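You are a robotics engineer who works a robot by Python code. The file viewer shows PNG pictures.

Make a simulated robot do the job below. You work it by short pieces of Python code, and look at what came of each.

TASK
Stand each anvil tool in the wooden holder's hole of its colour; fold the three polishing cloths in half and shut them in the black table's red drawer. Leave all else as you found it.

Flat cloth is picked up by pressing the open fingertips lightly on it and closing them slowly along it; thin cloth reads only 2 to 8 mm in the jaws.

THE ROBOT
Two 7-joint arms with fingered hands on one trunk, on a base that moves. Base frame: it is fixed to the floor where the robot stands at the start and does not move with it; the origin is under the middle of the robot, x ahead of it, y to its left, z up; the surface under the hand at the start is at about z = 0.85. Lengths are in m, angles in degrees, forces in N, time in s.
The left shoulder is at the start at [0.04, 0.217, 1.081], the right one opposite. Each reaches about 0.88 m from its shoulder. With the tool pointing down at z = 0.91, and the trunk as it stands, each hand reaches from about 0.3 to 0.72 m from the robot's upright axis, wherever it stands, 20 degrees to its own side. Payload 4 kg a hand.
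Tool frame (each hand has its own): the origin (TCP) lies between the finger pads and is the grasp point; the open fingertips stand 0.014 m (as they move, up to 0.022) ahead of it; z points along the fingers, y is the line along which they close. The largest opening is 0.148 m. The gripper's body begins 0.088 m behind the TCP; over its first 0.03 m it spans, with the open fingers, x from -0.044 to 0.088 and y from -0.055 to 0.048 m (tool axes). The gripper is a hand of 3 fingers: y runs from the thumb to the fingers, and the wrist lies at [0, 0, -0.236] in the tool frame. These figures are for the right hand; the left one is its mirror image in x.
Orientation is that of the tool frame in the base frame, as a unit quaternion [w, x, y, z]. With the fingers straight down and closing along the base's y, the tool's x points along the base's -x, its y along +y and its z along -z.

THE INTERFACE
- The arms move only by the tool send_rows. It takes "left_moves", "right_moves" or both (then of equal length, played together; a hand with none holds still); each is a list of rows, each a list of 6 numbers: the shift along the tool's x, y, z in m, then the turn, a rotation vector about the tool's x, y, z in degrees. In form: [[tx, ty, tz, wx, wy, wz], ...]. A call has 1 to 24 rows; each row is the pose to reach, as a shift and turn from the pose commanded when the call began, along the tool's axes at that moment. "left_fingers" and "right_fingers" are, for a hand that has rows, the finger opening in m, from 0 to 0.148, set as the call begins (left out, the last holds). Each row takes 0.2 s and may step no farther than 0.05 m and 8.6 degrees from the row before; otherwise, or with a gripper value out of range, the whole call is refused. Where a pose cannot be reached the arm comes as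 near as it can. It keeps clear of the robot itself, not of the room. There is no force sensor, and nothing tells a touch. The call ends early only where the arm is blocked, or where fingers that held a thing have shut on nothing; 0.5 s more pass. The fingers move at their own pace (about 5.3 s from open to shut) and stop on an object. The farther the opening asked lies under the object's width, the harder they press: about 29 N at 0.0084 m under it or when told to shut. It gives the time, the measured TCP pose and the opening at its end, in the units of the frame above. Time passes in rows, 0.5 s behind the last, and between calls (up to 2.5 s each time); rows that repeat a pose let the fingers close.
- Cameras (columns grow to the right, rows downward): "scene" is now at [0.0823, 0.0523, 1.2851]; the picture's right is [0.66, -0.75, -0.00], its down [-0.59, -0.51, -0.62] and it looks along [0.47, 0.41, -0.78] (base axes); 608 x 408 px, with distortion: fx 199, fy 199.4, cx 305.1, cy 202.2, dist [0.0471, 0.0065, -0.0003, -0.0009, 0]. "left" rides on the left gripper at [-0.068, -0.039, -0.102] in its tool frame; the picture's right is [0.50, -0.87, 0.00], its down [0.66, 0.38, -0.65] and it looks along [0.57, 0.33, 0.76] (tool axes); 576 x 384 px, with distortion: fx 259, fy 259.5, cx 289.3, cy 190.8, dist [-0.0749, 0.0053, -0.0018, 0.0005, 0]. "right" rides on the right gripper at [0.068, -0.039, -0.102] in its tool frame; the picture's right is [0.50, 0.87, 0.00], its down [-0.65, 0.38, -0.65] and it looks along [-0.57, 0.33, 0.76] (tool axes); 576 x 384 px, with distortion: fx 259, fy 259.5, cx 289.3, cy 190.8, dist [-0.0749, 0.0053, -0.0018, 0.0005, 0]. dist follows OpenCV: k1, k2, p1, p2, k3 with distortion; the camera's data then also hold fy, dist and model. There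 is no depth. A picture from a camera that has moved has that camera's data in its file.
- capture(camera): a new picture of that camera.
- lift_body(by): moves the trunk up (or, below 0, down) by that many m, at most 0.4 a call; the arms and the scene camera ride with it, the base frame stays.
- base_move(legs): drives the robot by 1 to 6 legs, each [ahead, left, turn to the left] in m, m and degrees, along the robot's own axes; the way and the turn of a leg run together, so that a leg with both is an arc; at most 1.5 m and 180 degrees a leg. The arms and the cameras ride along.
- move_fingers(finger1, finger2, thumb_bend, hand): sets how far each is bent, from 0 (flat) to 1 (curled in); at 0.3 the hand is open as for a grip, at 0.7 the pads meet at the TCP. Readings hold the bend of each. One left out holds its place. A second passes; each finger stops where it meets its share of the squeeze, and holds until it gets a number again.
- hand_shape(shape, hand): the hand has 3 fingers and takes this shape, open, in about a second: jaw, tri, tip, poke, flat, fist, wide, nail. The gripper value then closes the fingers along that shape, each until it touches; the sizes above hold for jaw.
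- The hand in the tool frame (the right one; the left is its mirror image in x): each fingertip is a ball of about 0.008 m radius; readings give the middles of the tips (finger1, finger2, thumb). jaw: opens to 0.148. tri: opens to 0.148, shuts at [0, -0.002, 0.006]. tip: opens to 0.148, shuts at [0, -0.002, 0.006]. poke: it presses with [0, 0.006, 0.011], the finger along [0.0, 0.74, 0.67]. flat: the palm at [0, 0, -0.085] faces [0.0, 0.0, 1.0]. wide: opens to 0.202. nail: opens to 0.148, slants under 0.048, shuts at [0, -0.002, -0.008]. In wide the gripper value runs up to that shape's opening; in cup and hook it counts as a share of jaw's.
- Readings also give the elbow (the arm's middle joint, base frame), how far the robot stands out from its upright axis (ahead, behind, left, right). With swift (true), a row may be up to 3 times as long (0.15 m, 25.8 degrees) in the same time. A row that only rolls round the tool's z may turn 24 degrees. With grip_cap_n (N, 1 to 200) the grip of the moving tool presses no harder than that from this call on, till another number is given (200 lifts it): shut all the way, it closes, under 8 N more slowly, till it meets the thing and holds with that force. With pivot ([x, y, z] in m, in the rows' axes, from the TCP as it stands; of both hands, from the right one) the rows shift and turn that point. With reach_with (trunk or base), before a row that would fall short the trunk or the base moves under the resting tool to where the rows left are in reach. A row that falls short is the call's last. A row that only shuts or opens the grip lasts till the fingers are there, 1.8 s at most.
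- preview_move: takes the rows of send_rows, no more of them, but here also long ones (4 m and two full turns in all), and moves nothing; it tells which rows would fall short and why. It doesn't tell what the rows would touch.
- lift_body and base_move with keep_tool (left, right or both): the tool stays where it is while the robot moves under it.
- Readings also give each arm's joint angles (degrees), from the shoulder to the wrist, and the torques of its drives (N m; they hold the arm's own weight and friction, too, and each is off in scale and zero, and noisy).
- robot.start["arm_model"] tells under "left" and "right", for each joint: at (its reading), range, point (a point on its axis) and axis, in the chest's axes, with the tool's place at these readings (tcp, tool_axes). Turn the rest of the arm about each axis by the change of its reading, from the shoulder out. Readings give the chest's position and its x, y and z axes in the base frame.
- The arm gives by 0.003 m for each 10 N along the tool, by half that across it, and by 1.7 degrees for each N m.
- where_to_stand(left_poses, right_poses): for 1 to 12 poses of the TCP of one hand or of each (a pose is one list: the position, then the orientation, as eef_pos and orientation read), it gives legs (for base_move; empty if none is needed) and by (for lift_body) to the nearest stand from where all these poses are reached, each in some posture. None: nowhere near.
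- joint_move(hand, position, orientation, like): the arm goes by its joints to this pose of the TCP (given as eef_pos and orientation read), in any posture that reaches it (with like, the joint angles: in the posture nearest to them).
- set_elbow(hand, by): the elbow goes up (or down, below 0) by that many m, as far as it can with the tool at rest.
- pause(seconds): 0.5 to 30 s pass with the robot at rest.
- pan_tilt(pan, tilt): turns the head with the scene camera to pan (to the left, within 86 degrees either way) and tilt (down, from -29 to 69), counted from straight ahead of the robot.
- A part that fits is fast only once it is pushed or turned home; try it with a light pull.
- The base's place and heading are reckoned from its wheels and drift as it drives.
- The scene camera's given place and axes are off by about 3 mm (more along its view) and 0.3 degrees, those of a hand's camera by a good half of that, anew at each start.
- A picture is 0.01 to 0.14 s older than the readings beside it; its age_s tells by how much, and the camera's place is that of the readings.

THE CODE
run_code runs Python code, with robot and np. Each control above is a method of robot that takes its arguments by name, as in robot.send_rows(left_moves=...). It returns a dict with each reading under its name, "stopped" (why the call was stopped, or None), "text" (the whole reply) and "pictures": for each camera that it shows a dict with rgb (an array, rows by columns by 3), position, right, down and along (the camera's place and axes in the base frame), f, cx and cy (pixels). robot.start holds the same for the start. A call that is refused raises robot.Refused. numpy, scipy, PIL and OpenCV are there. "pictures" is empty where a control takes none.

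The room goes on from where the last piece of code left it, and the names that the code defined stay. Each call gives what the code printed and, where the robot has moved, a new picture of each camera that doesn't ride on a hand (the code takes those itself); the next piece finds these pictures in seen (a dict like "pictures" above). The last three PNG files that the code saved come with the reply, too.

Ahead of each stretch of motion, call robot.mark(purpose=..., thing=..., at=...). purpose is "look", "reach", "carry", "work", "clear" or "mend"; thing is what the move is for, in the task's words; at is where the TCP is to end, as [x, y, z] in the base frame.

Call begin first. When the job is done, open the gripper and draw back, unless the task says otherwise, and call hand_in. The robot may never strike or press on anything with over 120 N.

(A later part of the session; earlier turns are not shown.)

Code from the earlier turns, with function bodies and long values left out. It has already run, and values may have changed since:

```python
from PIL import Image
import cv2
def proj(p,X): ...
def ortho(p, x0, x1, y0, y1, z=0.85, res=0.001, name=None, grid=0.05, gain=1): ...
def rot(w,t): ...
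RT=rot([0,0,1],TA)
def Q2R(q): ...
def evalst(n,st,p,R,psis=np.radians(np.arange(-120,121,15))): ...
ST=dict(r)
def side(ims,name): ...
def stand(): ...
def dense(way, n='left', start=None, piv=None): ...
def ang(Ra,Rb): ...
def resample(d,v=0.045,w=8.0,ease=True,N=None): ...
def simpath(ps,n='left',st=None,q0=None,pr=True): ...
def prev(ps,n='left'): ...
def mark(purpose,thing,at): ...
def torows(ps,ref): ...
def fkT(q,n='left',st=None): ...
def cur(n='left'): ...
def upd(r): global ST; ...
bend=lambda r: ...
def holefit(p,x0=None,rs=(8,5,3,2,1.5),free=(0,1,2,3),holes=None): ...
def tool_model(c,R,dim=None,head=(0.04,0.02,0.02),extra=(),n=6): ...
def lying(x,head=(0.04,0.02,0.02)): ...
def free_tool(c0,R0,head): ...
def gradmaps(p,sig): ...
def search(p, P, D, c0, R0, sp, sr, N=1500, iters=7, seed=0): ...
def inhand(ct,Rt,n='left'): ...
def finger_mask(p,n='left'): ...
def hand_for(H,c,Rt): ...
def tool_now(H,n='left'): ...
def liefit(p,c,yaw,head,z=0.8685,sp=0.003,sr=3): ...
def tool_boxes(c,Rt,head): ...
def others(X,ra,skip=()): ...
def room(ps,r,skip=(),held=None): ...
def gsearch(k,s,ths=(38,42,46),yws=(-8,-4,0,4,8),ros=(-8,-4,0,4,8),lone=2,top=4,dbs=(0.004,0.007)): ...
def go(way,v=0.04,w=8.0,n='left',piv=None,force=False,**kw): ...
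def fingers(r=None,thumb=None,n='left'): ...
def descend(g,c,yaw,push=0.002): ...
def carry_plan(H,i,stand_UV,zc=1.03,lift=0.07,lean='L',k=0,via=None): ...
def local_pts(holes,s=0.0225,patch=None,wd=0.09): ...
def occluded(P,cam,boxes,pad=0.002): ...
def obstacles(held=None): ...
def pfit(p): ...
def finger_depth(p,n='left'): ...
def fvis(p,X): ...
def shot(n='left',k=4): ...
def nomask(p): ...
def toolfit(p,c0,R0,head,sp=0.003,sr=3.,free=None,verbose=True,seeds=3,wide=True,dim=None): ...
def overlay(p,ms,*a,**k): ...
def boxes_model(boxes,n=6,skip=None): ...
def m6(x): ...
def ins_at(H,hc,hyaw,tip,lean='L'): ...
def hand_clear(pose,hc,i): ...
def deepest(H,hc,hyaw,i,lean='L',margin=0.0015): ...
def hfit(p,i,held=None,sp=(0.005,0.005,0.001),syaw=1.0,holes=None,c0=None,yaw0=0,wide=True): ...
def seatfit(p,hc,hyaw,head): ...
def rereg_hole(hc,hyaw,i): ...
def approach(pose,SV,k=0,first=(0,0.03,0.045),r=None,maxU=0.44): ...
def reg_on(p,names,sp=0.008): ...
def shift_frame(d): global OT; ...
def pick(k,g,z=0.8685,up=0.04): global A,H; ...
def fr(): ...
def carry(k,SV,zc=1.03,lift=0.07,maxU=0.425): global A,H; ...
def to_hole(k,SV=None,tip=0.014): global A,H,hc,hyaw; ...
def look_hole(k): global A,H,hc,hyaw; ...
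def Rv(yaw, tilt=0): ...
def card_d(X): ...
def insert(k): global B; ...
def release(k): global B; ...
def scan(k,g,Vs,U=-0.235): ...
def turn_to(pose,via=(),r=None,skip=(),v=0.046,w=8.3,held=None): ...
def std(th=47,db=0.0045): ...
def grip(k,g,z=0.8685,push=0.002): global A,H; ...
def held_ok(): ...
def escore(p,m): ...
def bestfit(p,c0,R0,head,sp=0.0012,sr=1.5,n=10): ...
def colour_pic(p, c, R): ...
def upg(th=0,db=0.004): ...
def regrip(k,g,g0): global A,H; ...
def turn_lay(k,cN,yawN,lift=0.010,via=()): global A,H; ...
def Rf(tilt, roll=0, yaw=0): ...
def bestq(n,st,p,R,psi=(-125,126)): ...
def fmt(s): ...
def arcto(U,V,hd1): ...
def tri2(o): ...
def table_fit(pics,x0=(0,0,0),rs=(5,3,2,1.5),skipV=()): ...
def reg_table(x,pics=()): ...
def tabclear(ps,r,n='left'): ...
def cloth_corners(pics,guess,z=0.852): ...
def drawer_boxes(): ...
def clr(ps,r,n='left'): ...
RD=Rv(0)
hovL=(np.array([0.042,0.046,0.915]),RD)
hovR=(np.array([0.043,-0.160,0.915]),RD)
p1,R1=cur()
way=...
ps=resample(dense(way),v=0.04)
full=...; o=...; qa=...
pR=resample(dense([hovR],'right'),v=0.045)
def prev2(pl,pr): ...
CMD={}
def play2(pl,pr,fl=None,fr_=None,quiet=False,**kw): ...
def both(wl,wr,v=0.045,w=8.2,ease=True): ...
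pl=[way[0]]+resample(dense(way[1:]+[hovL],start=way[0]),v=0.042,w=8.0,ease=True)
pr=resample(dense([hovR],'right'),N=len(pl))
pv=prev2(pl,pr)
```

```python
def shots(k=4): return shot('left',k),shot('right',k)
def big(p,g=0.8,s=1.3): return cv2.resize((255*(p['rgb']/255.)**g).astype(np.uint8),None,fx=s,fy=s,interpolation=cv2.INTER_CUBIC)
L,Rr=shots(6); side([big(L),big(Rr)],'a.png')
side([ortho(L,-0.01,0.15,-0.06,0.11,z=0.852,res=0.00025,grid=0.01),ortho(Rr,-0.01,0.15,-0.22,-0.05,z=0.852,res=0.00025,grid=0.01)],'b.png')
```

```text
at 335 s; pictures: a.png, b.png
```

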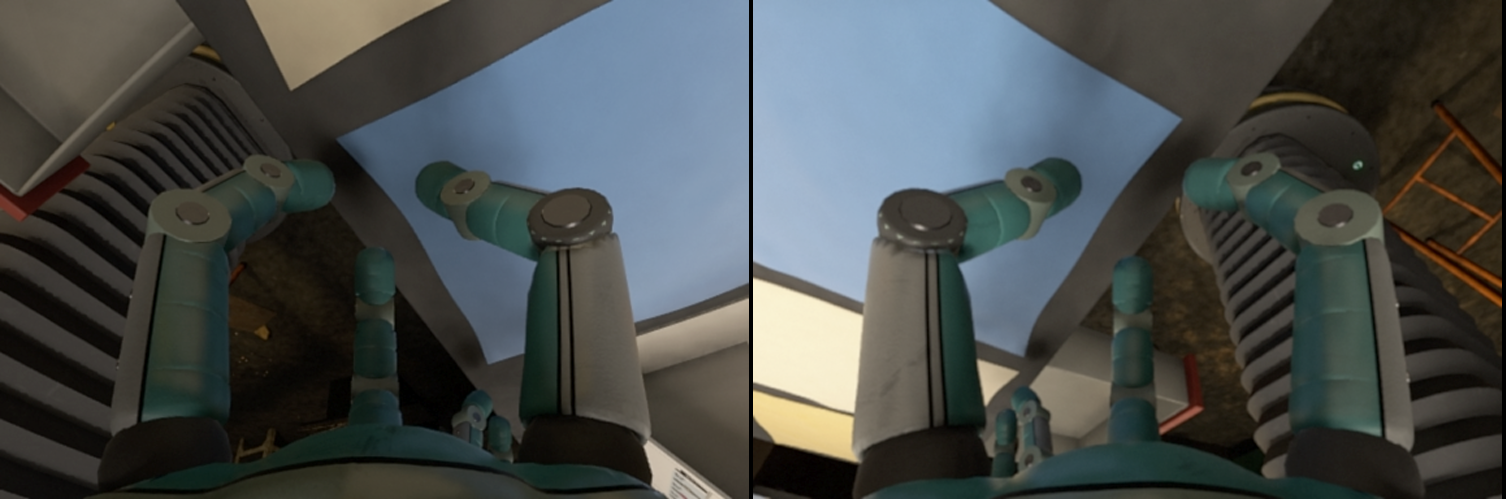

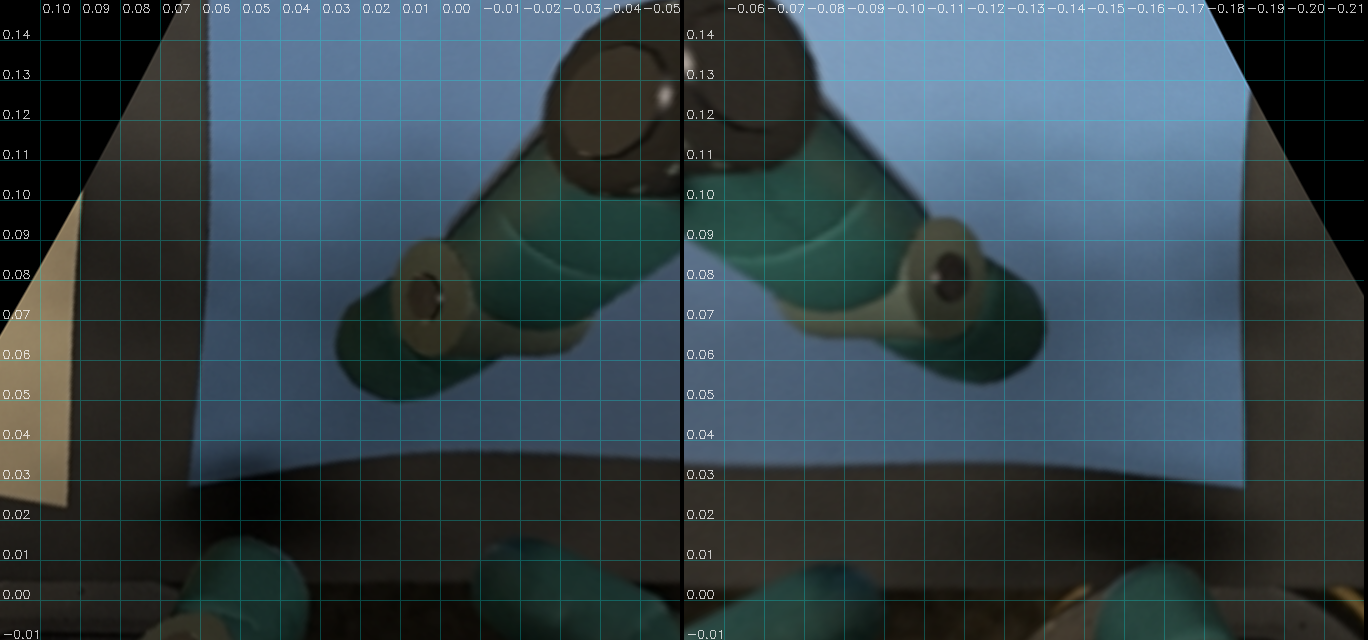

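```python
fingers(r=[0.0092,0.0092],thumb=0.048,n='left'); fingers(r=[0.0092,0.0092],thumb=0.048,n='right')
PL=np.array([0.0455,0.040,0.8645]); PR=np.array([0.0435,-0.168,0.8645])
zs=[0.030,0.015,0.006,0.002,0.0]
pl=[(PL+[0,0,z],RD) for z in zs]; pr=[(PR+[0,0,z],RD) for z in zs]; print(prev2(pl,pr),clr(pr,[.009,.009,.048],'right'))
tq={n:np.array(ST[n+'_joint torques']) for n in('left','right')}
r=play2(pl,pr)
print({n:(np.array(ST[n+'_joint torques'])-tq[n]).round(2) for n in tq})
L,Rr=shots(); side([big(L),big(Rr)],'a.png'); print(L['pose'][0],Rr['pose'][0])
```

```text
fingers 0.0392 [[-0.0093, 0.0057, 0.0058], [0.0093, 0.0047, 0.0062], [-0.0002, -0.0483, 0.0067]]
fingers 0.0396 [[0.0085, 0.0054, 0.0057], [-0.0098, 0.004, 0.0071], [-0.0007, -0.0479, 0.0056]]
every row is in reach {'panel': 363, 'wallL': 675, 'wallR': 277, 'floor': 313, 'table': 1, 'card': 23}
left tcp [0.0458 0.0403 0.8664] err [0.3 0.3 1.9] 0.41 q [71, 9, -84, 64, 103, -101, -93] w 0.0396 [[-0.0085, 0.006, 0.0052], [0.009, 0.0063, 0.0062], [-0.0002, -0.0483, 0.0067]]
right tcp [ 0.0427 -0.1684  0.8666] err [-0.8 -0.4  2.1] 0.24 q [82, 26, -106, 74, -116, 82, 26] w 0.0392 [[0.0085, 0.0054, 0.0057], [-0.0081, 0.0043, 0.0058], [-0.0007, -0.0479, 0.0056]]
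t 338.8 chest 1.2583
{'left': array([-2.52, -0.79, -1.14, -0.41, -0.18,  0.13, -0.03]), 'right': array([-0.71, -0.69,  0.21, -0.22,  0.  , -0.07, -0.06])}
[0.04676229 0.04047997 0.86635925] [ 0.04180154 -0.16862153  0.86782059]
at 339 s; pictures: scene, a.png
```

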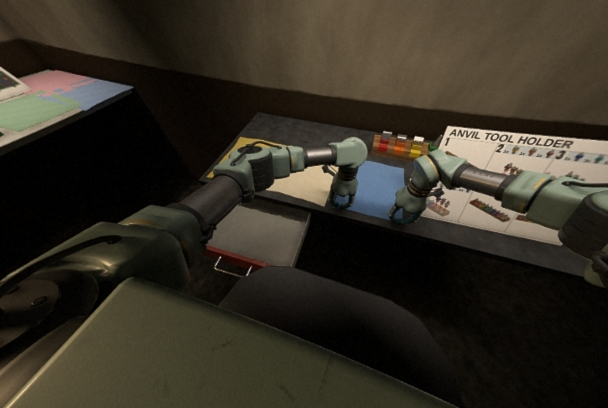

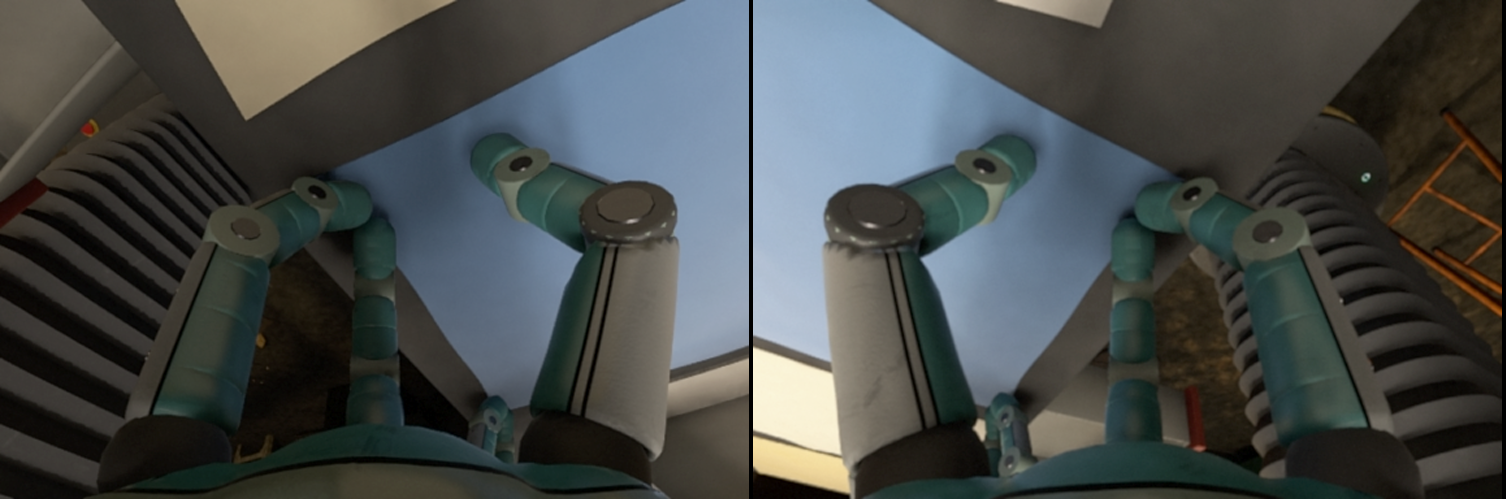

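```python
mark('work','blue polishing cloth',PL)
r=play2([(PL+[0,0,-0.0007],RD)],[(PR+[0,0,-0.0018],RD)])
print({n:(np.array(ST[n+'_joint torques'])-tq[n]).round(2) for n in tq})
fingers(thumb=0.034,n='left'); fingers(thumb=0.034,n='right')
L,Rr=shots(); side([big(L),big(Rr)],'a.png')
```

```text
left tcp [0.0459 0.0402 0.8664] err [0.4 0.2 2.6] 0.41 q [71, 9, -84, 64, 103, -101, -93] w 0.0396 [[-0.0085, 0.006, 0.0052], [0.009, 0.0063, 0.0062], [-0.0002, -0.0483, 0.0067]]
right tcp [ 0.0427 -0.1684  0.8664] err [-0.8 -0.4  3.7] 0.24 q [82, 26, -106, 74, -116, 82, 26] w 0.0389 [[0.0085, 0.0054, 0.0057], [-0.0081, 0.0043, 0.0058], [-0.0007, -0.0479, 0.0056]]
t 339.3 chest 1.2583
{'left': array([-2.6 , -0.85, -1.44, -0.6 , -0.29,  0.26, -0.03]), 'right': array([-1.85, -0.43, -0.62,  0.11,  0.01, -0.05,  0.06])}
fingers 0.027 [[-0.0085, 0.006, 0.0052], [0.009, 0.0063, 0.0062], [0.0, -0.0358, 0.006]]
fingers 0.0263 [[0.0085, 0.0054, 0.0057], [-0.0081, 0.0043, 0.0058], [0.0003, -0.0358, 0.0055]]
at 341 s; pictures: scene, a.png
```

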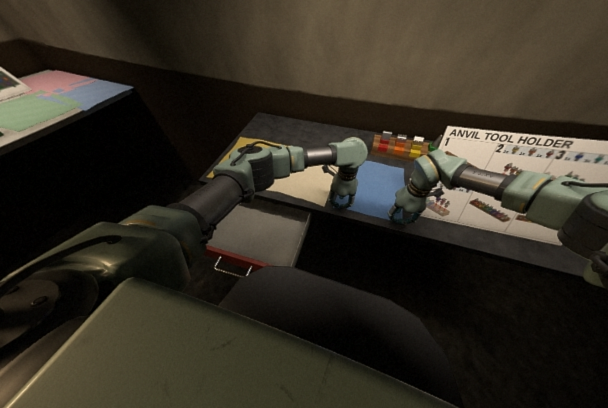

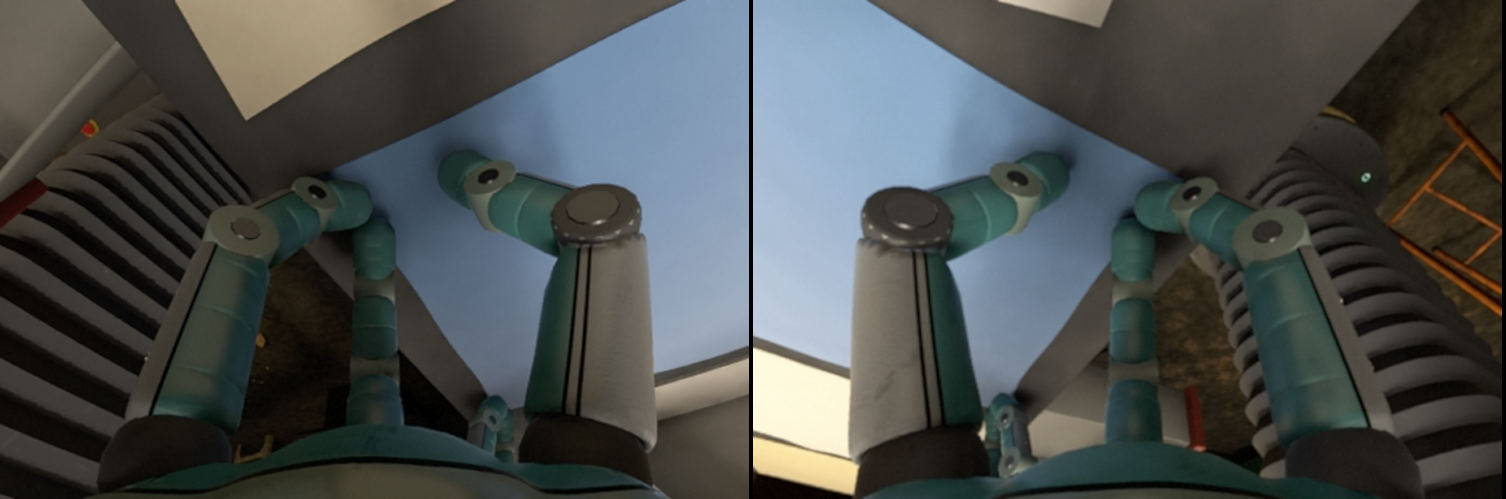

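```python
fingers(thumb=0.020,n='left'); fingers(thumb=0.020,n='right')
L,Rr=shots(); side([big(L),big(Rr)],'a.png')
fingers(thumb=-0.004,n='left'); fingers(thumb=-0.004,n='right')
L,Rr=shots(); side([big(L),big(Rr)],'b.png'); print(L['pose'][0],Rr['pose'][0])
```

```text
fingers 0.013 [[-0.0085, 0.006, 0.0052], [0.009, 0.0063, 0.0062], [-0.0003, -0.0206, 0.0067]]
fingers 0.0126 [[0.0085, 0.0054, 0.0057], [-0.0081, 0.0043, 0.0058], [0.0002, -0.0205, 0.0059]]
fingers 0.0 [[-0.0086, 0.0066, 0.0053], [0.009, 0.0063, 0.0062], [-0.0004, -0.0012, 0.0026]]
fingers 0.0 [[0.0084, 0.0054, 0.0068], [-0.0084, 0.0057, 0.0056], [0.0001, -0.0029, 0.0032]]
[0.04773663 0.04034768 0.86640644] [ 0.04279482 -0.16847133  0.86776222]
at 345 s; pictures: scene, a.png, b.png
```

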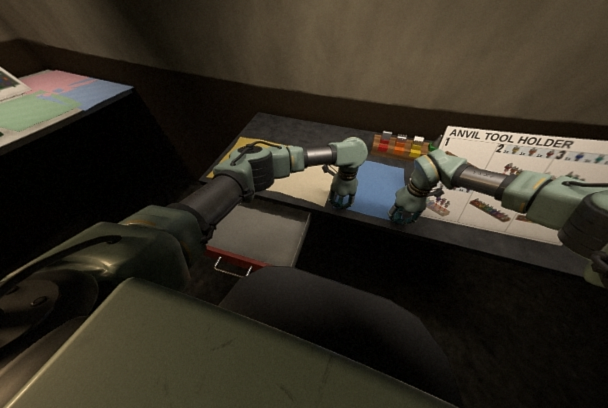

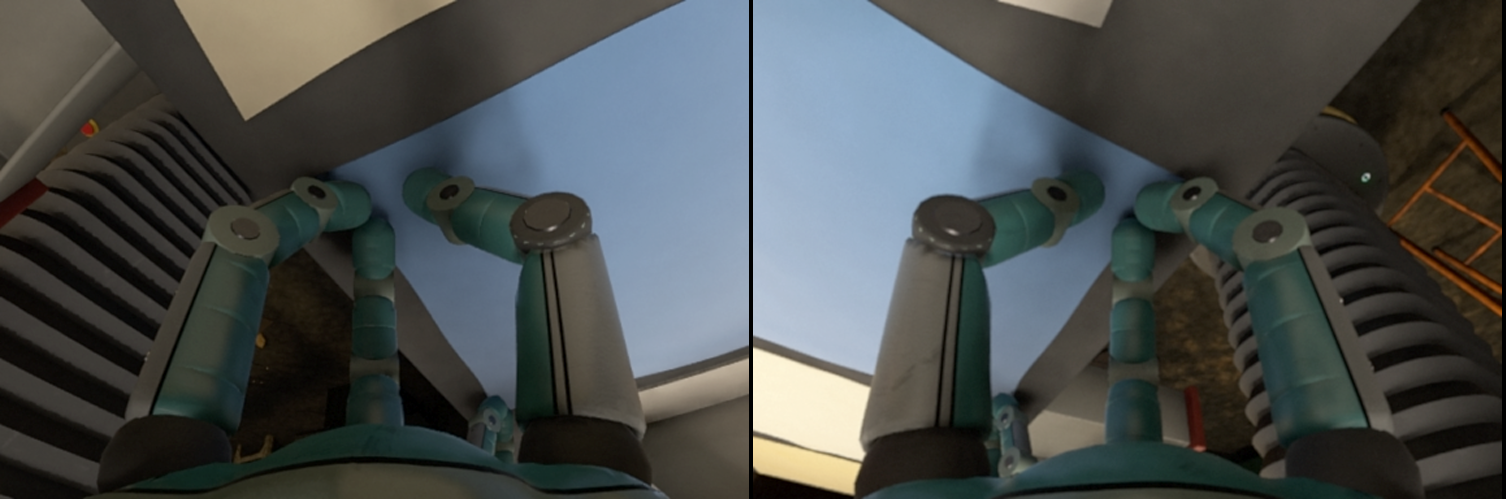

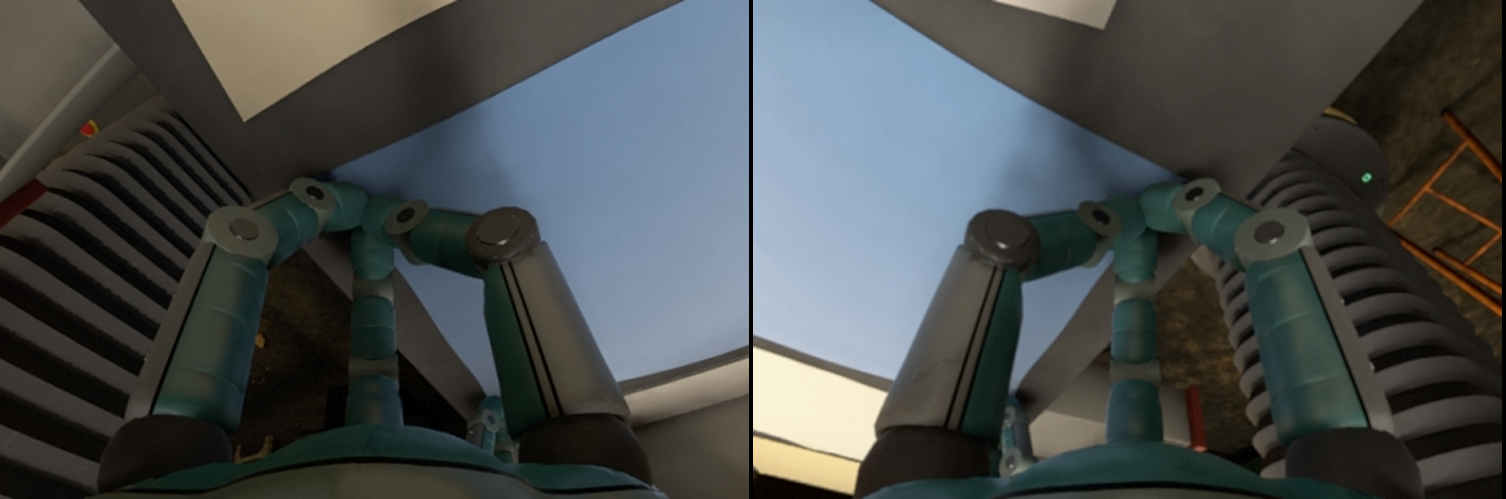

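```python
L,Rr=shots(16)
import matplotlib; matplotlib.use('Agg'); import matplotlib.pyplot as plt
def edge_trace(p,Us,V0,V1,z=0.852):
    out=[]; G=p['rgb'].astype(np.float32).mean(2)
    for U in Us:
        Vs=np.arange(V0,V1,0.0001); uv=proj(p,np.stack([np.full(len(Vs),U),Vs,np.full(len(Vs),z)],1)).astype(np.float32)
        if (uv.min(0)<2).any() or uv[:,0].max()>573 or uv[:,1].max()>381: out.append(np.nan); continue
        c=cv2.remap(G,uv[None,:,0],uv[None,:,1],cv2.INTER_CUBIC)[0]; gr=np.abs(np.gradient(cv2.GaussianBlur(c[None],(0,0),3)[0])); j=np.argmax(gr); w=gr[max(0,j-12):j+13]; w=np.maximum(w-gr[j]*0.3,0); out.append((Vs[max(0,j-12):j+13]*w).sum()/w.sum())
    return np.array(out)
fig,ax=plt.subplots(3,2,figsize=(14,9)); Us=np.arange(0.045,0.16,0.0005)
for a,(p,V0,V1) in zip(ax,[(L,0.052,0.067),(L,0.083,0.099),(Rr,-0.197,-0.183)]):
    e=edge_trace(p,Us,V0,V1); a[0].plot(Us,e*1000,'.'); a[0].grid(); k=8; a[1].plot(Us[k:-k],(e[2*k:]-e[:-2*k])/(2*k*0.0005),'.'); a[1].grid()
plt.tight_layout(); plt.savefig('a.png',dpi=90)
```

```text
Traceback (most recent call last):
  File "code152", line 2, in <module>
    import matplotlib; matplotlib.use('Agg'); import matplotlib.pyplot as plt
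    ^^^^^^^^^^^^^^^^^
ModuleNotFoundError: No module named 'matplotlib'
at 345 s; pictures: none, as the robot has not moved
```

```python
def edge_trace(p,Us,V0,V1,z=0.852):
    out=[]; G=p['rgb'].astype(np.float32).mean(2)
    for U in Us:
        Vs=np.arange(V0,V1,0.0001); uv=proj(p,np.stack([np.full(len(Vs),U),Vs,np.full(len(Vs),z)],1)).astype(np.float32)
        if (uv.min(0)<2).any() or uv[:,0].max()>573 or uv[:,1].max()>381: out.append(np.nan); continue
        c=cv2.remap(G,uv[None,:,0],uv[None,:,1],cv2.INTER_CUBIC)[0]; gr=np.abs(np.gradient(cv2.GaussianBlur(c[None],(0,0),3)[0])); j=np.argmax(gr); w=gr[max(0,j-12):j+13]; w=np.maximum(w-gr[j]*0.3,0); out.append((Vs[max(0,j-12):j+13]*w).sum()/w.sum())
    return np.array(out)
def plot(x,y,W=650,Hh=280):
    im=np.full((Hh,W,3),255,np.uint8); ok=np.isfinite(y); x,y=x[ok],y[ok]; lo,hi=np.percentile(y,[2,98]); pad=(hi-lo)*0.15+1e-9; lo-=pad; hi+=pad
    X=lambda a:int((a-x.min())/(np.ptp(x))*(W-20)+10)
    for t in np.arange(np.ceil(x.min()*100),x.max()*100)/100: cv2.line(im,(X(t),0),(X(t),Hh),(220,220,220),1); cv2.putText(im,'%.2f'%t,(X(t),Hh-4),0,0.35,(0,0,0),1)
    for a,b in zip(x,y): cv2.circle(im,(X(a),int((hi-b)/(hi-lo)*Hh)),1,(200,0,0),-1)
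    cv2.putText(im,'%.4f..%.4f'%(lo,hi),(5,14),0,0.45,(0,0,0),1); return im
Us=np.arange(0.045,0.16,0.0005); rows=[]
for p,V0,V1 in [(L,0.052,0.067),(L,0.083,0.099),(Rr,-0.197,-0.183)]:
    e=edge_trace(p,Us,V0,V1); k=5; rows.append(np.hstack([plot(Us,e),plot(Us[k:-k],(e[2*k:]-e[:-2*k])/(2*k*0.0005))]))
Image.fromarray(np.vstack(rows)).save('a.png')
```

```text
at 345 s; pictures: a.png
```

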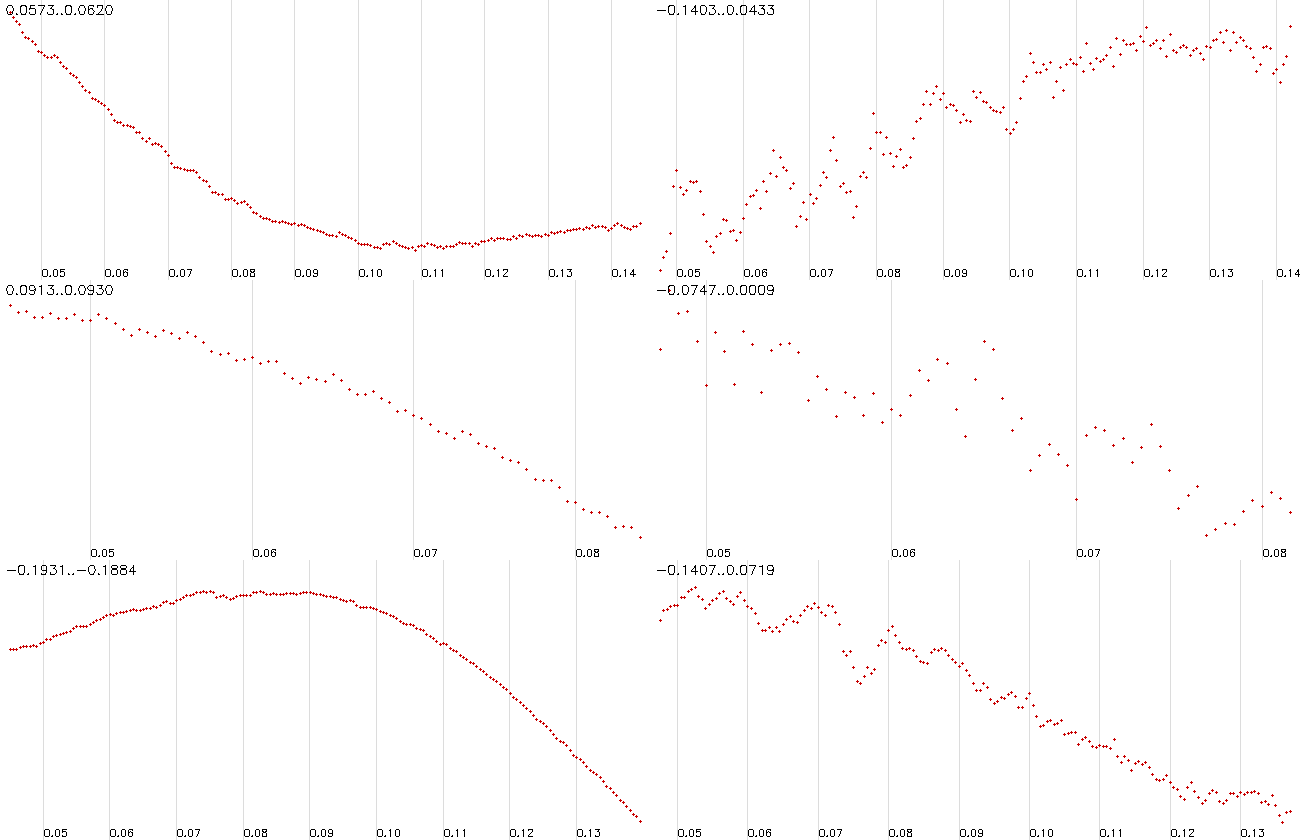

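```python
for n in('left','right'):
    Rm=RT.T@Q2R(ST[n+'_orientation']); Rc=cur(n)[1]
    print(n,'z axis',Rm[:,2].round(4),Rc[:,2].round(4),'thumb minus fingers height mm',round(((Rm@[0,-0.048,0])-(Rm@[0,0.005,0]))[2]*1000,2),ST[n+'_eef_pos'],ST[n+'_bend'])
print(ST['text'])
```

```text
left z axis [ 0.0061  0.0051 -1.    ] [ 0.0042  0.0064 -1.    ] thumb minus fingers height mm 0.33 [0.4158, 0.1207, 0.8665] [0.68, 0.68, 0.73]
right z axis [ 0.0046  0.0038 -1.    ] [ 0.0044  0.0034 -1.    ] thumb minus fingers height mm 0.24 [0.4503, -0.0849, 0.8665] [0.68, 0.69, 0.71]
t: 344.6
left_eef_pos: [0.4158, 0.1207, 0.8665]
left_orientation: [-0.004, 0.769, -0.639, 0.0]
left_gripper_width: 0.0
left_shape: fingers
left_bend: [0.68, 0.68, 0.73]
left_fingertips: [[-0.0086, 0.0066, 0.0053], [0.009, 0.0063, 0.0062], [-0.0004, -0.0012, 0.0026]]
left_joint angles: [71.1, 8.8, -84.4, 63.6, 102.8, -101.2, -93.0]
left_joint torques: [15.72, 0.33, 4.24, -0.09, 0.27, -0.08, -0.01]
left_elbow: [0.195, 0.293, 1.144]
right_eef_pos: [0.4503, -0.0849, 0.8665]
right_orientation: [-0.003, 0.768, -0.641, 0.0]
right_gripper_width: 0.0
right_shape: fingers
right_bend: [0.68, 0.69, 0.71]
right_fingertips: [[0.0084, 0.0054, 0.0068], [-0.0084, 0.0057, 0.0056], [0.0001, -0.0029, 0.0032]]
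right_joint angles: [82.1, 26.1, -106.0, 74.3, -115.5, 81.6, 25.7]
right_joint torques: [16.07, 0.17, 4.86, -0.64, 0.52, 0.08, 0.26]
right_elbow: [0.285, -0.294, 1.204]
trunk travel left (down, up): [-0.429, 0.077]
robot x, y, heading: [-0.1478, -0.0102, 9.9]
stands out: [0.63, 0.28, 0.31, 0.43]
chest position: [-0.1391, -0.0111, 1.2583]
chest axes: [[0.9855, 0.1695, -0.0048], [-0.1695, 0.9855, 0.0006], [0.0048, 0.0003, 1.0]]
head pan, tilt: [17.9, 52.0]
at 345 s; pictures: none, as the robot has not moved
```

```python
def Rt_(th,roll=0): return rot([0,1,0],np.radians(th))@rot([1,0,0],np.radians(roll))@RD   # th>0: thumb (+U side) lower
def tilts():
    for n in('left','right'):
        Rm=RT.T@Q2R(ST[n+'_orientation']); print(n,'thumb-down %.2f roll %.2f'%(-np.degrees(Rm[0,2]),np.degrees(Rm[1,2])),'z',ST[n+'_eef_pos'][2],'J1 tq',ST[n+'_joint torques'][0],end=' | ')
    print()
mark('mend','blue polishing cloth',PL)
RL_,RR_=Rt_(0.85,-0.25),Rt_(0.75,-0.2)
r=play2([(PL+[-0.001,0,0.006],RL_)],[(PR+[-0.001,0,0.006],RR_)],quiet=True); tilts()
fingers(r=[0.0092,0.0092],thumb=0.048,n='left'); fingers(r=[0.0092,0.0092],thumb=0.048,n='right'); tilts()
r=play2([(PL+[-0.001,0,z],RL_) for z in(0.001,-0.003)],[(PR+[-0.001,0,z],RR_) for z in(0.001,-0.004)]); tilts()
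L0,R0_=shots()
fingers(thumb=0.034,n='left'); fingers(thumb=0.034,n='right'); tilts()
L,Rr=shots(); side([big(L0),big(R0_)],'a.png'); side([big(L),big(Rr)],'b.png')
```

```text
left thumb-down 0.72 roll 0.15 z 0.8699 J1 tq 19.08 | right thumb-down 0.66 roll -0.10 z 0.8723 J1 tq 18.01 | 
fingers 0.0392 [[-0.0093, 0.0053, 0.0052], [0.0098, 0.0045, 0.0058], [-0.0003, -0.048, 0.0052]]
fingers 0.0392 [[0.0093, 0.0047, 0.0061], [-0.0094, 0.0055, 0.0055], [-0.0014, -0.0483, 0.006]]
left thumb-down 0.72 roll 0.15 z 0.87 J1 tq 18.75 | right thumb-down 0.66 roll -0.10 z 0.8721 J1 tq 18.43 | 
left tcp [0.0443 0.04   0.8658] err [-0.2  0.   4.3] 0.52 q [71, 9, -84, 63, 103, -101, -94] w 0.0392 [[-0.0093, 0.0053, 0.0052], [0.0098, 0.0045, 0.0058], [-0.0003, -0.0486, 0.0061]]
right tcp [ 0.0417 -0.1682  0.8661] err [-0.8 -0.2  5.6] 0.13 q [82, 26, -106, 73, -115, 82, 24] w 0.0389 [[0.0093, 0.0047, 0.0061], [-0.0073, 0.0054, 0.0058], [-0.0014, -0.0483, 0.006]]
t 348.5 chest 1.2584
left thumb-down 0.41 roll -0.04 z 0.8658 J1 tq 14.65 | right thumb-down 0.66 roll -0.10 z 0.8661 J1 tq 14.65 | 
fingers 0.0331 [[-0.0093, 0.0053, 0.0052], [0.0076, 0.0055, 0.0057], [-0.0004, -0.0421, 0.0074]]
fingers 0.0302 [[0.0089, 0.0066, 0.0056], [-0.0088, 0.0065, 0.0057], [0.0001, -0.0386, 0.0053]]
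left thumb-down -0.16 roll -0.01 z 0.8661 J1 tq 13.19 | right thumb-down 0.32 roll 0.03 z 0.8664 J1 tq 13.98 |
at 350 s; pictures: scene, a.png, b.png
```

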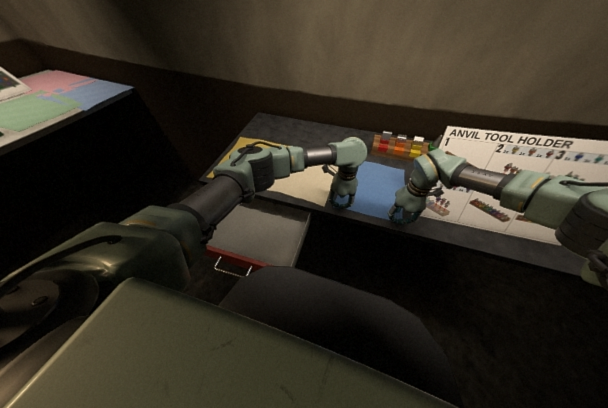

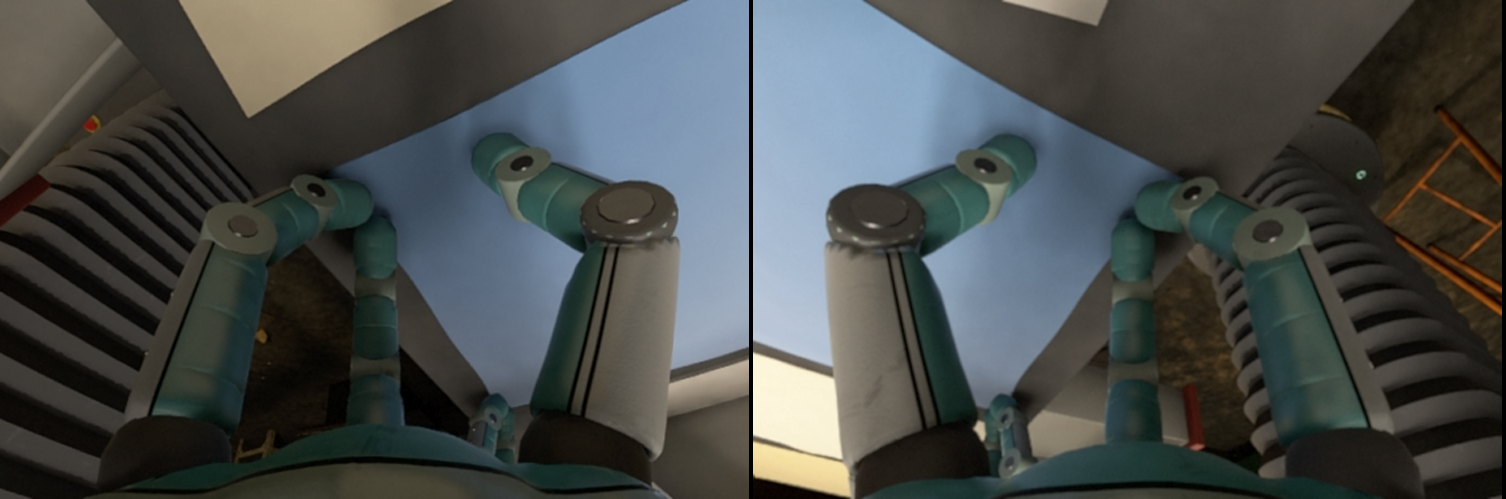

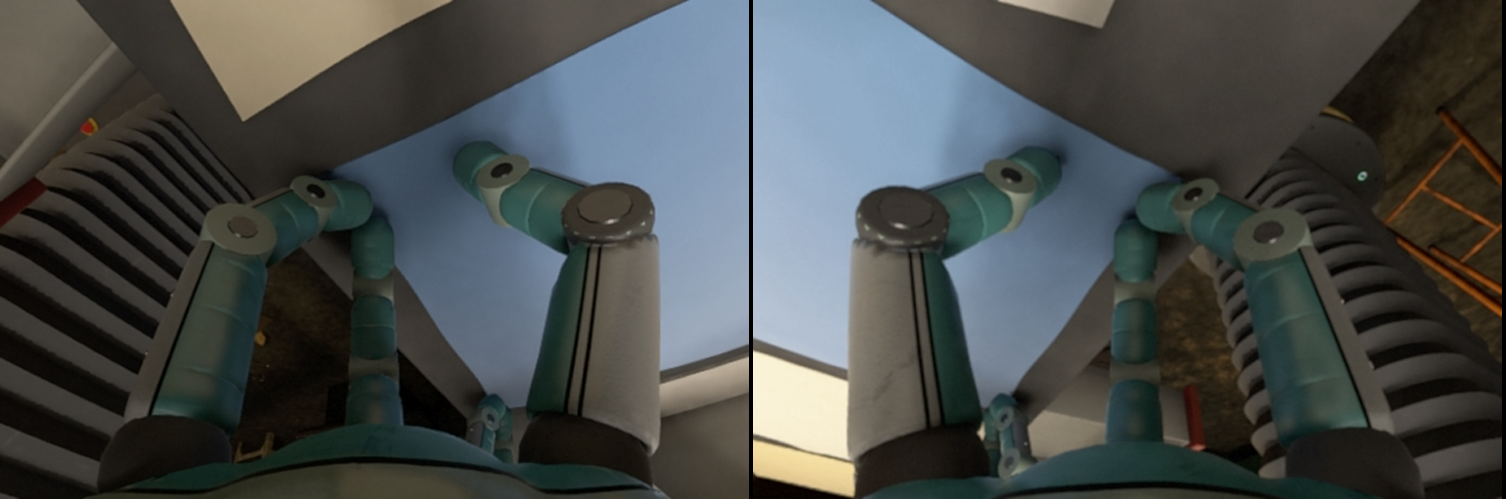

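```python
L,Rr=shots(8); print(L['pose'][0],L0['pose'][0],Rr['pose'][0],R0_['pose'][0])
def enh(im):
    g=im.astype(np.float32); b=cv2.GaussianBlur(g,(0,0),25); return np.clip(128+(g-b)*4,0,255).astype(np.uint8)
a=[ortho(p,0.02,0.16,0.0,0.10,z=0.852,res=0.0003,grid=0) for p in(L0,L)]+[ortho(p,0.02,0.16,-0.22,-0.12,z=0.852,res=0.0003,grid=0) for p in(R0_,Rr)]
Image.fromarray(np.vstack([np.hstack(a),np.hstack([enh(x) for x in a])])).save('a.png')
```

```text
[0.04759641 0.0399472  0.86601631] [0.04536661 0.04017027 0.86566444] [ 0.04216831 -0.16821522  0.86766063] [ 0.04085182 -0.16836836  0.86719512]
at 350 s; pictures: a.png
```

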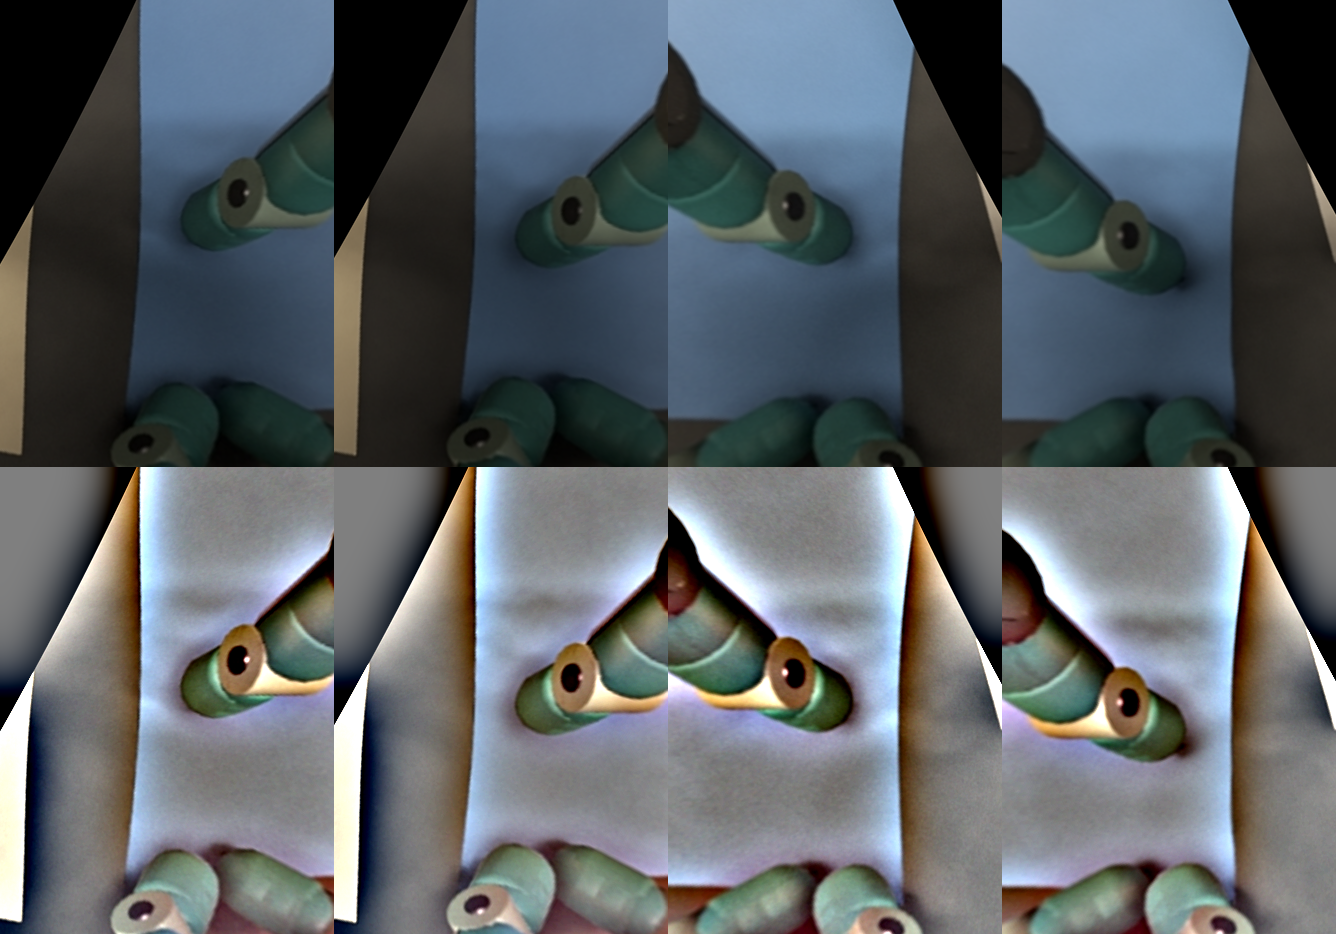

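```python
RL_,RR_=Rt_(-0.3,-0.25),Rt_(-0.35,-0.2)
r=play2([(PL+[-0.001,0,0.008],RL_)],[(PR+[-0.001,0,0.008],RR_)],quiet=True)
fingers(r=[0.0092,0.0092],thumb=0.079,n='left'); fingers(r=[0.0092,0.0092],thumb=0.079,n='right')
PL=np.array([0.027,0.038,0.8657]); PR=np.array([0.0265,-0.166,0.8657])
r=play2([(PL+[0,0,z],RL_) for z in(0.005,0.001,-0.003)],[(PR+[0,0,z],RR_) for z in(0.005,0.001,-0.0042)]); tilts()
L0,R0_=shots()
fingers(thumb=0.064,n='left'); fingers(thumb=0.064,n='right'); tilts()
L,Rr=shots(); side([big(L0),big(R0_)],'a.png'); side([big(L),big(Rr)],'b.png')
```

```text
fingers 0.0738 [[-0.0093, 0.0053, 0.0052], [0.0086, 0.0056, 0.0056], [0.0003, -0.0829, 0.0057]]
fingers 0.0731 [[0.0097, 0.0049, 0.0062], [-0.0077, 0.005, 0.0061], [0.0, -0.0814, 0.0062]]
left tcp [0.027  0.0379 0.865 ] err [ 0.  -0.1  2.3] 0.42 q [70, 11, -85, 70, 102, -101, -88] w 0.0738 [[-0.0093, 0.0053, 0.0052], [0.0084, 0.0054, 0.0057], [0.0003, -0.0829, 0.0057]]
right tcp [ 0.0254 -0.1663  0.8655] err [-1.1 -0.3  4. ] 0.44 q [82, 28, -106, 80, -118, 81, 30] w 0.0742 [[0.0077, 0.0058, 0.0061], [-0.0077, 0.005, 0.0061], [-0.0007, -0.0837, 0.005]]
t 355.0 chest 1.2584
left thumb-down -0.50 roll 0.12 z 0.865 J1 tq 15.96 | right thumb-down -0.73 roll 0.01 z 0.8655 J1 tq 14.73 | 
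fingers 0.0572 [[-0.0121, 0.0062, 0.0064], [0.0084, 0.0054, 0.0057], [0.0, -0.0649, 0.0061]]
fingers 0.0562 [[0.0073, 0.0054, 0.0064], [-0.0077, 0.005, 0.0061], [0.0004, -0.0662, 0.0057]]
left thumb-down -0.48 roll -0.04 z 0.8657 J1 tq 16.07 | right thumb-down -0.66 roll 0.10 z 0.8653 J1 tq 15.4 |
at 358 s; pictures: scene, a.png, b.png
```

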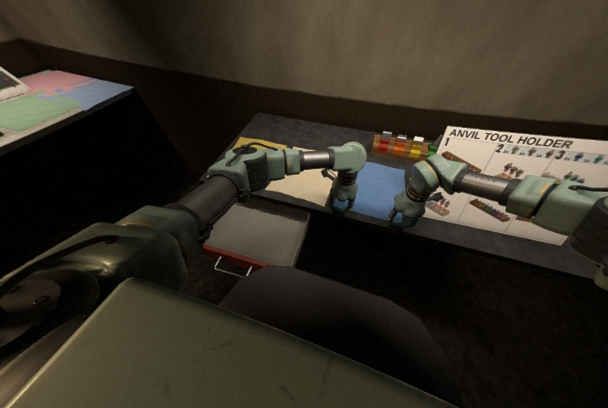

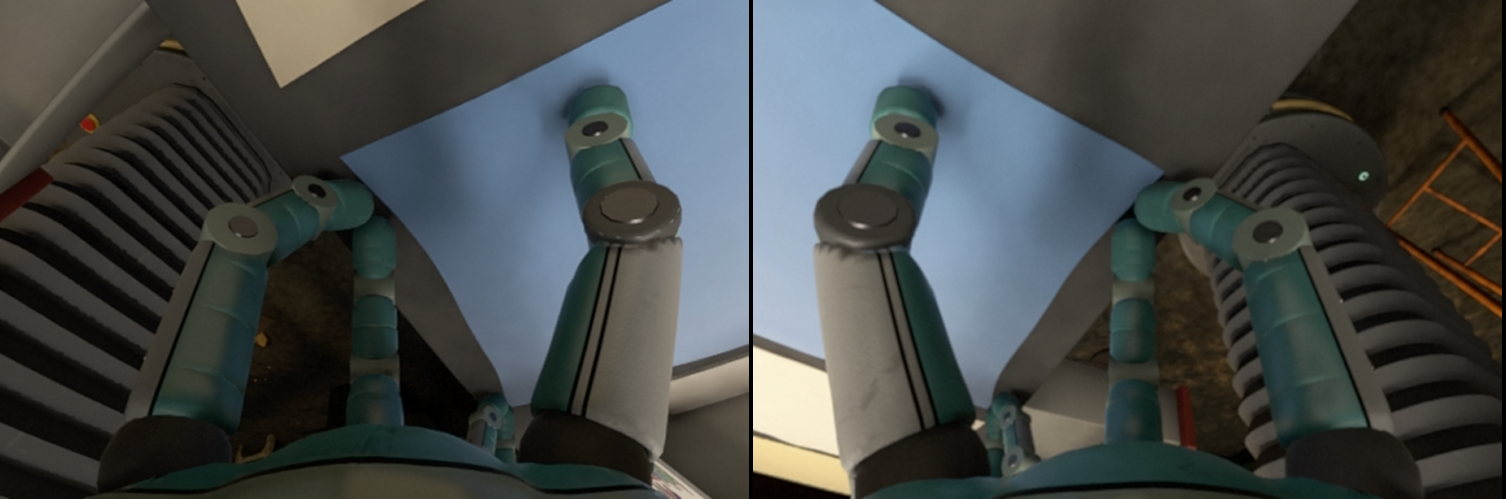

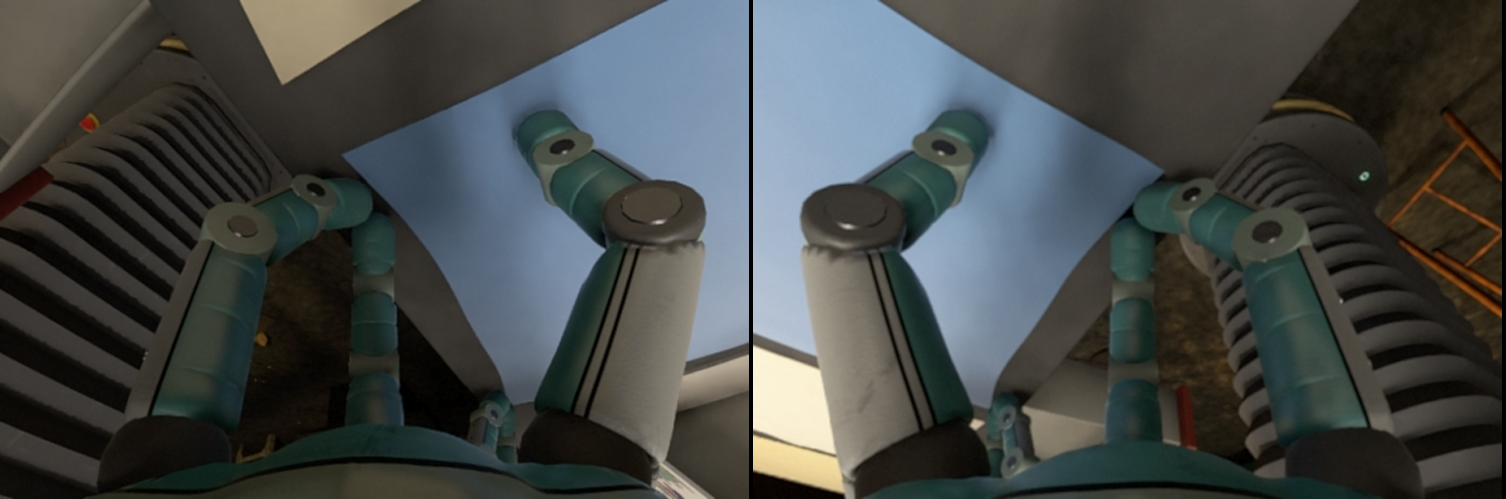

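```python
fingers(thumb=0.077,n='left'); fingers(thumb=0.077,n='right')
RL_,RR_=Rt_(0.35,-0.25),Rt_(0.4,-0.2)
r=play2([(PL+[0,0,-0.002],RL_)],[(PR+[0,0,-0.003],RR_)]); tilts()
L0,R0_=shots()
fingers(thumb=0.060,n='left'); fingers(thumb=0.060,n='right'); tilts()
L,Rr=shots(); side([big(L0),big(R0_)],'a.png'); side([big(L),big(Rr)],'b.png')
```

```text
fingers 0.0709 [[-0.0073, 0.0043, 0.0056], [0.0091, 0.0044, 0.0071], [-0.0003, -0.082, 0.0051]]
fingers 0.0727 [[0.0073, 0.0054, 0.0064], [-0.0102, 0.0057, 0.0054], [-0.0004, -0.0823, 0.0058]]
left tcp [0.0271 0.0388 0.8656] err [0.1 0.8 1.9] 0.21 q [71, 11, -85, 70, 103, -102, -89] w 0.0727 [[-0.0073, 0.0054, 0.0061], [0.0111, 0.004, 0.0061], [-0.0003, -0.082, 0.0051]]
right tcp [ 0.026  -0.1667  0.8651] err [-0.5 -0.7  2.4] 0.14 q [82, 27, -106, 79, -117, 82, 29] w 0.0727 [[0.0094, 0.005, 0.0055], [-0.0096, 0.0054, 0.0064], [-0.0004, -0.0823, 0.0058]]
t 361.7 chest 1.2582
left thumb-down 0.18 roll -0.15 z 0.8656 J1 tq 16.7 | right thumb-down 0.26 roll -0.22 z 0.8651 J1 tq 16.68 | 
fingers 0.0533 [[-0.0077, 0.0052, 0.0047], [0.0076, 0.005, 0.0067], [0.0, -0.0619, 0.0056]]
fingers 0.0533 [[0.0094, 0.005, 0.0055], [-0.0101, 0.0058, 0.0058], [-0.0001, -0.0632, 0.0062]]
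left thumb-down -0.15 roll -0.18 z 0.8654 J1 tq 16.36 | right thumb-down 0.18 roll -0.15 z 0.8653 J1 tq 16.36 |
at 365 s; pictures: scene, a.png, b.png
```

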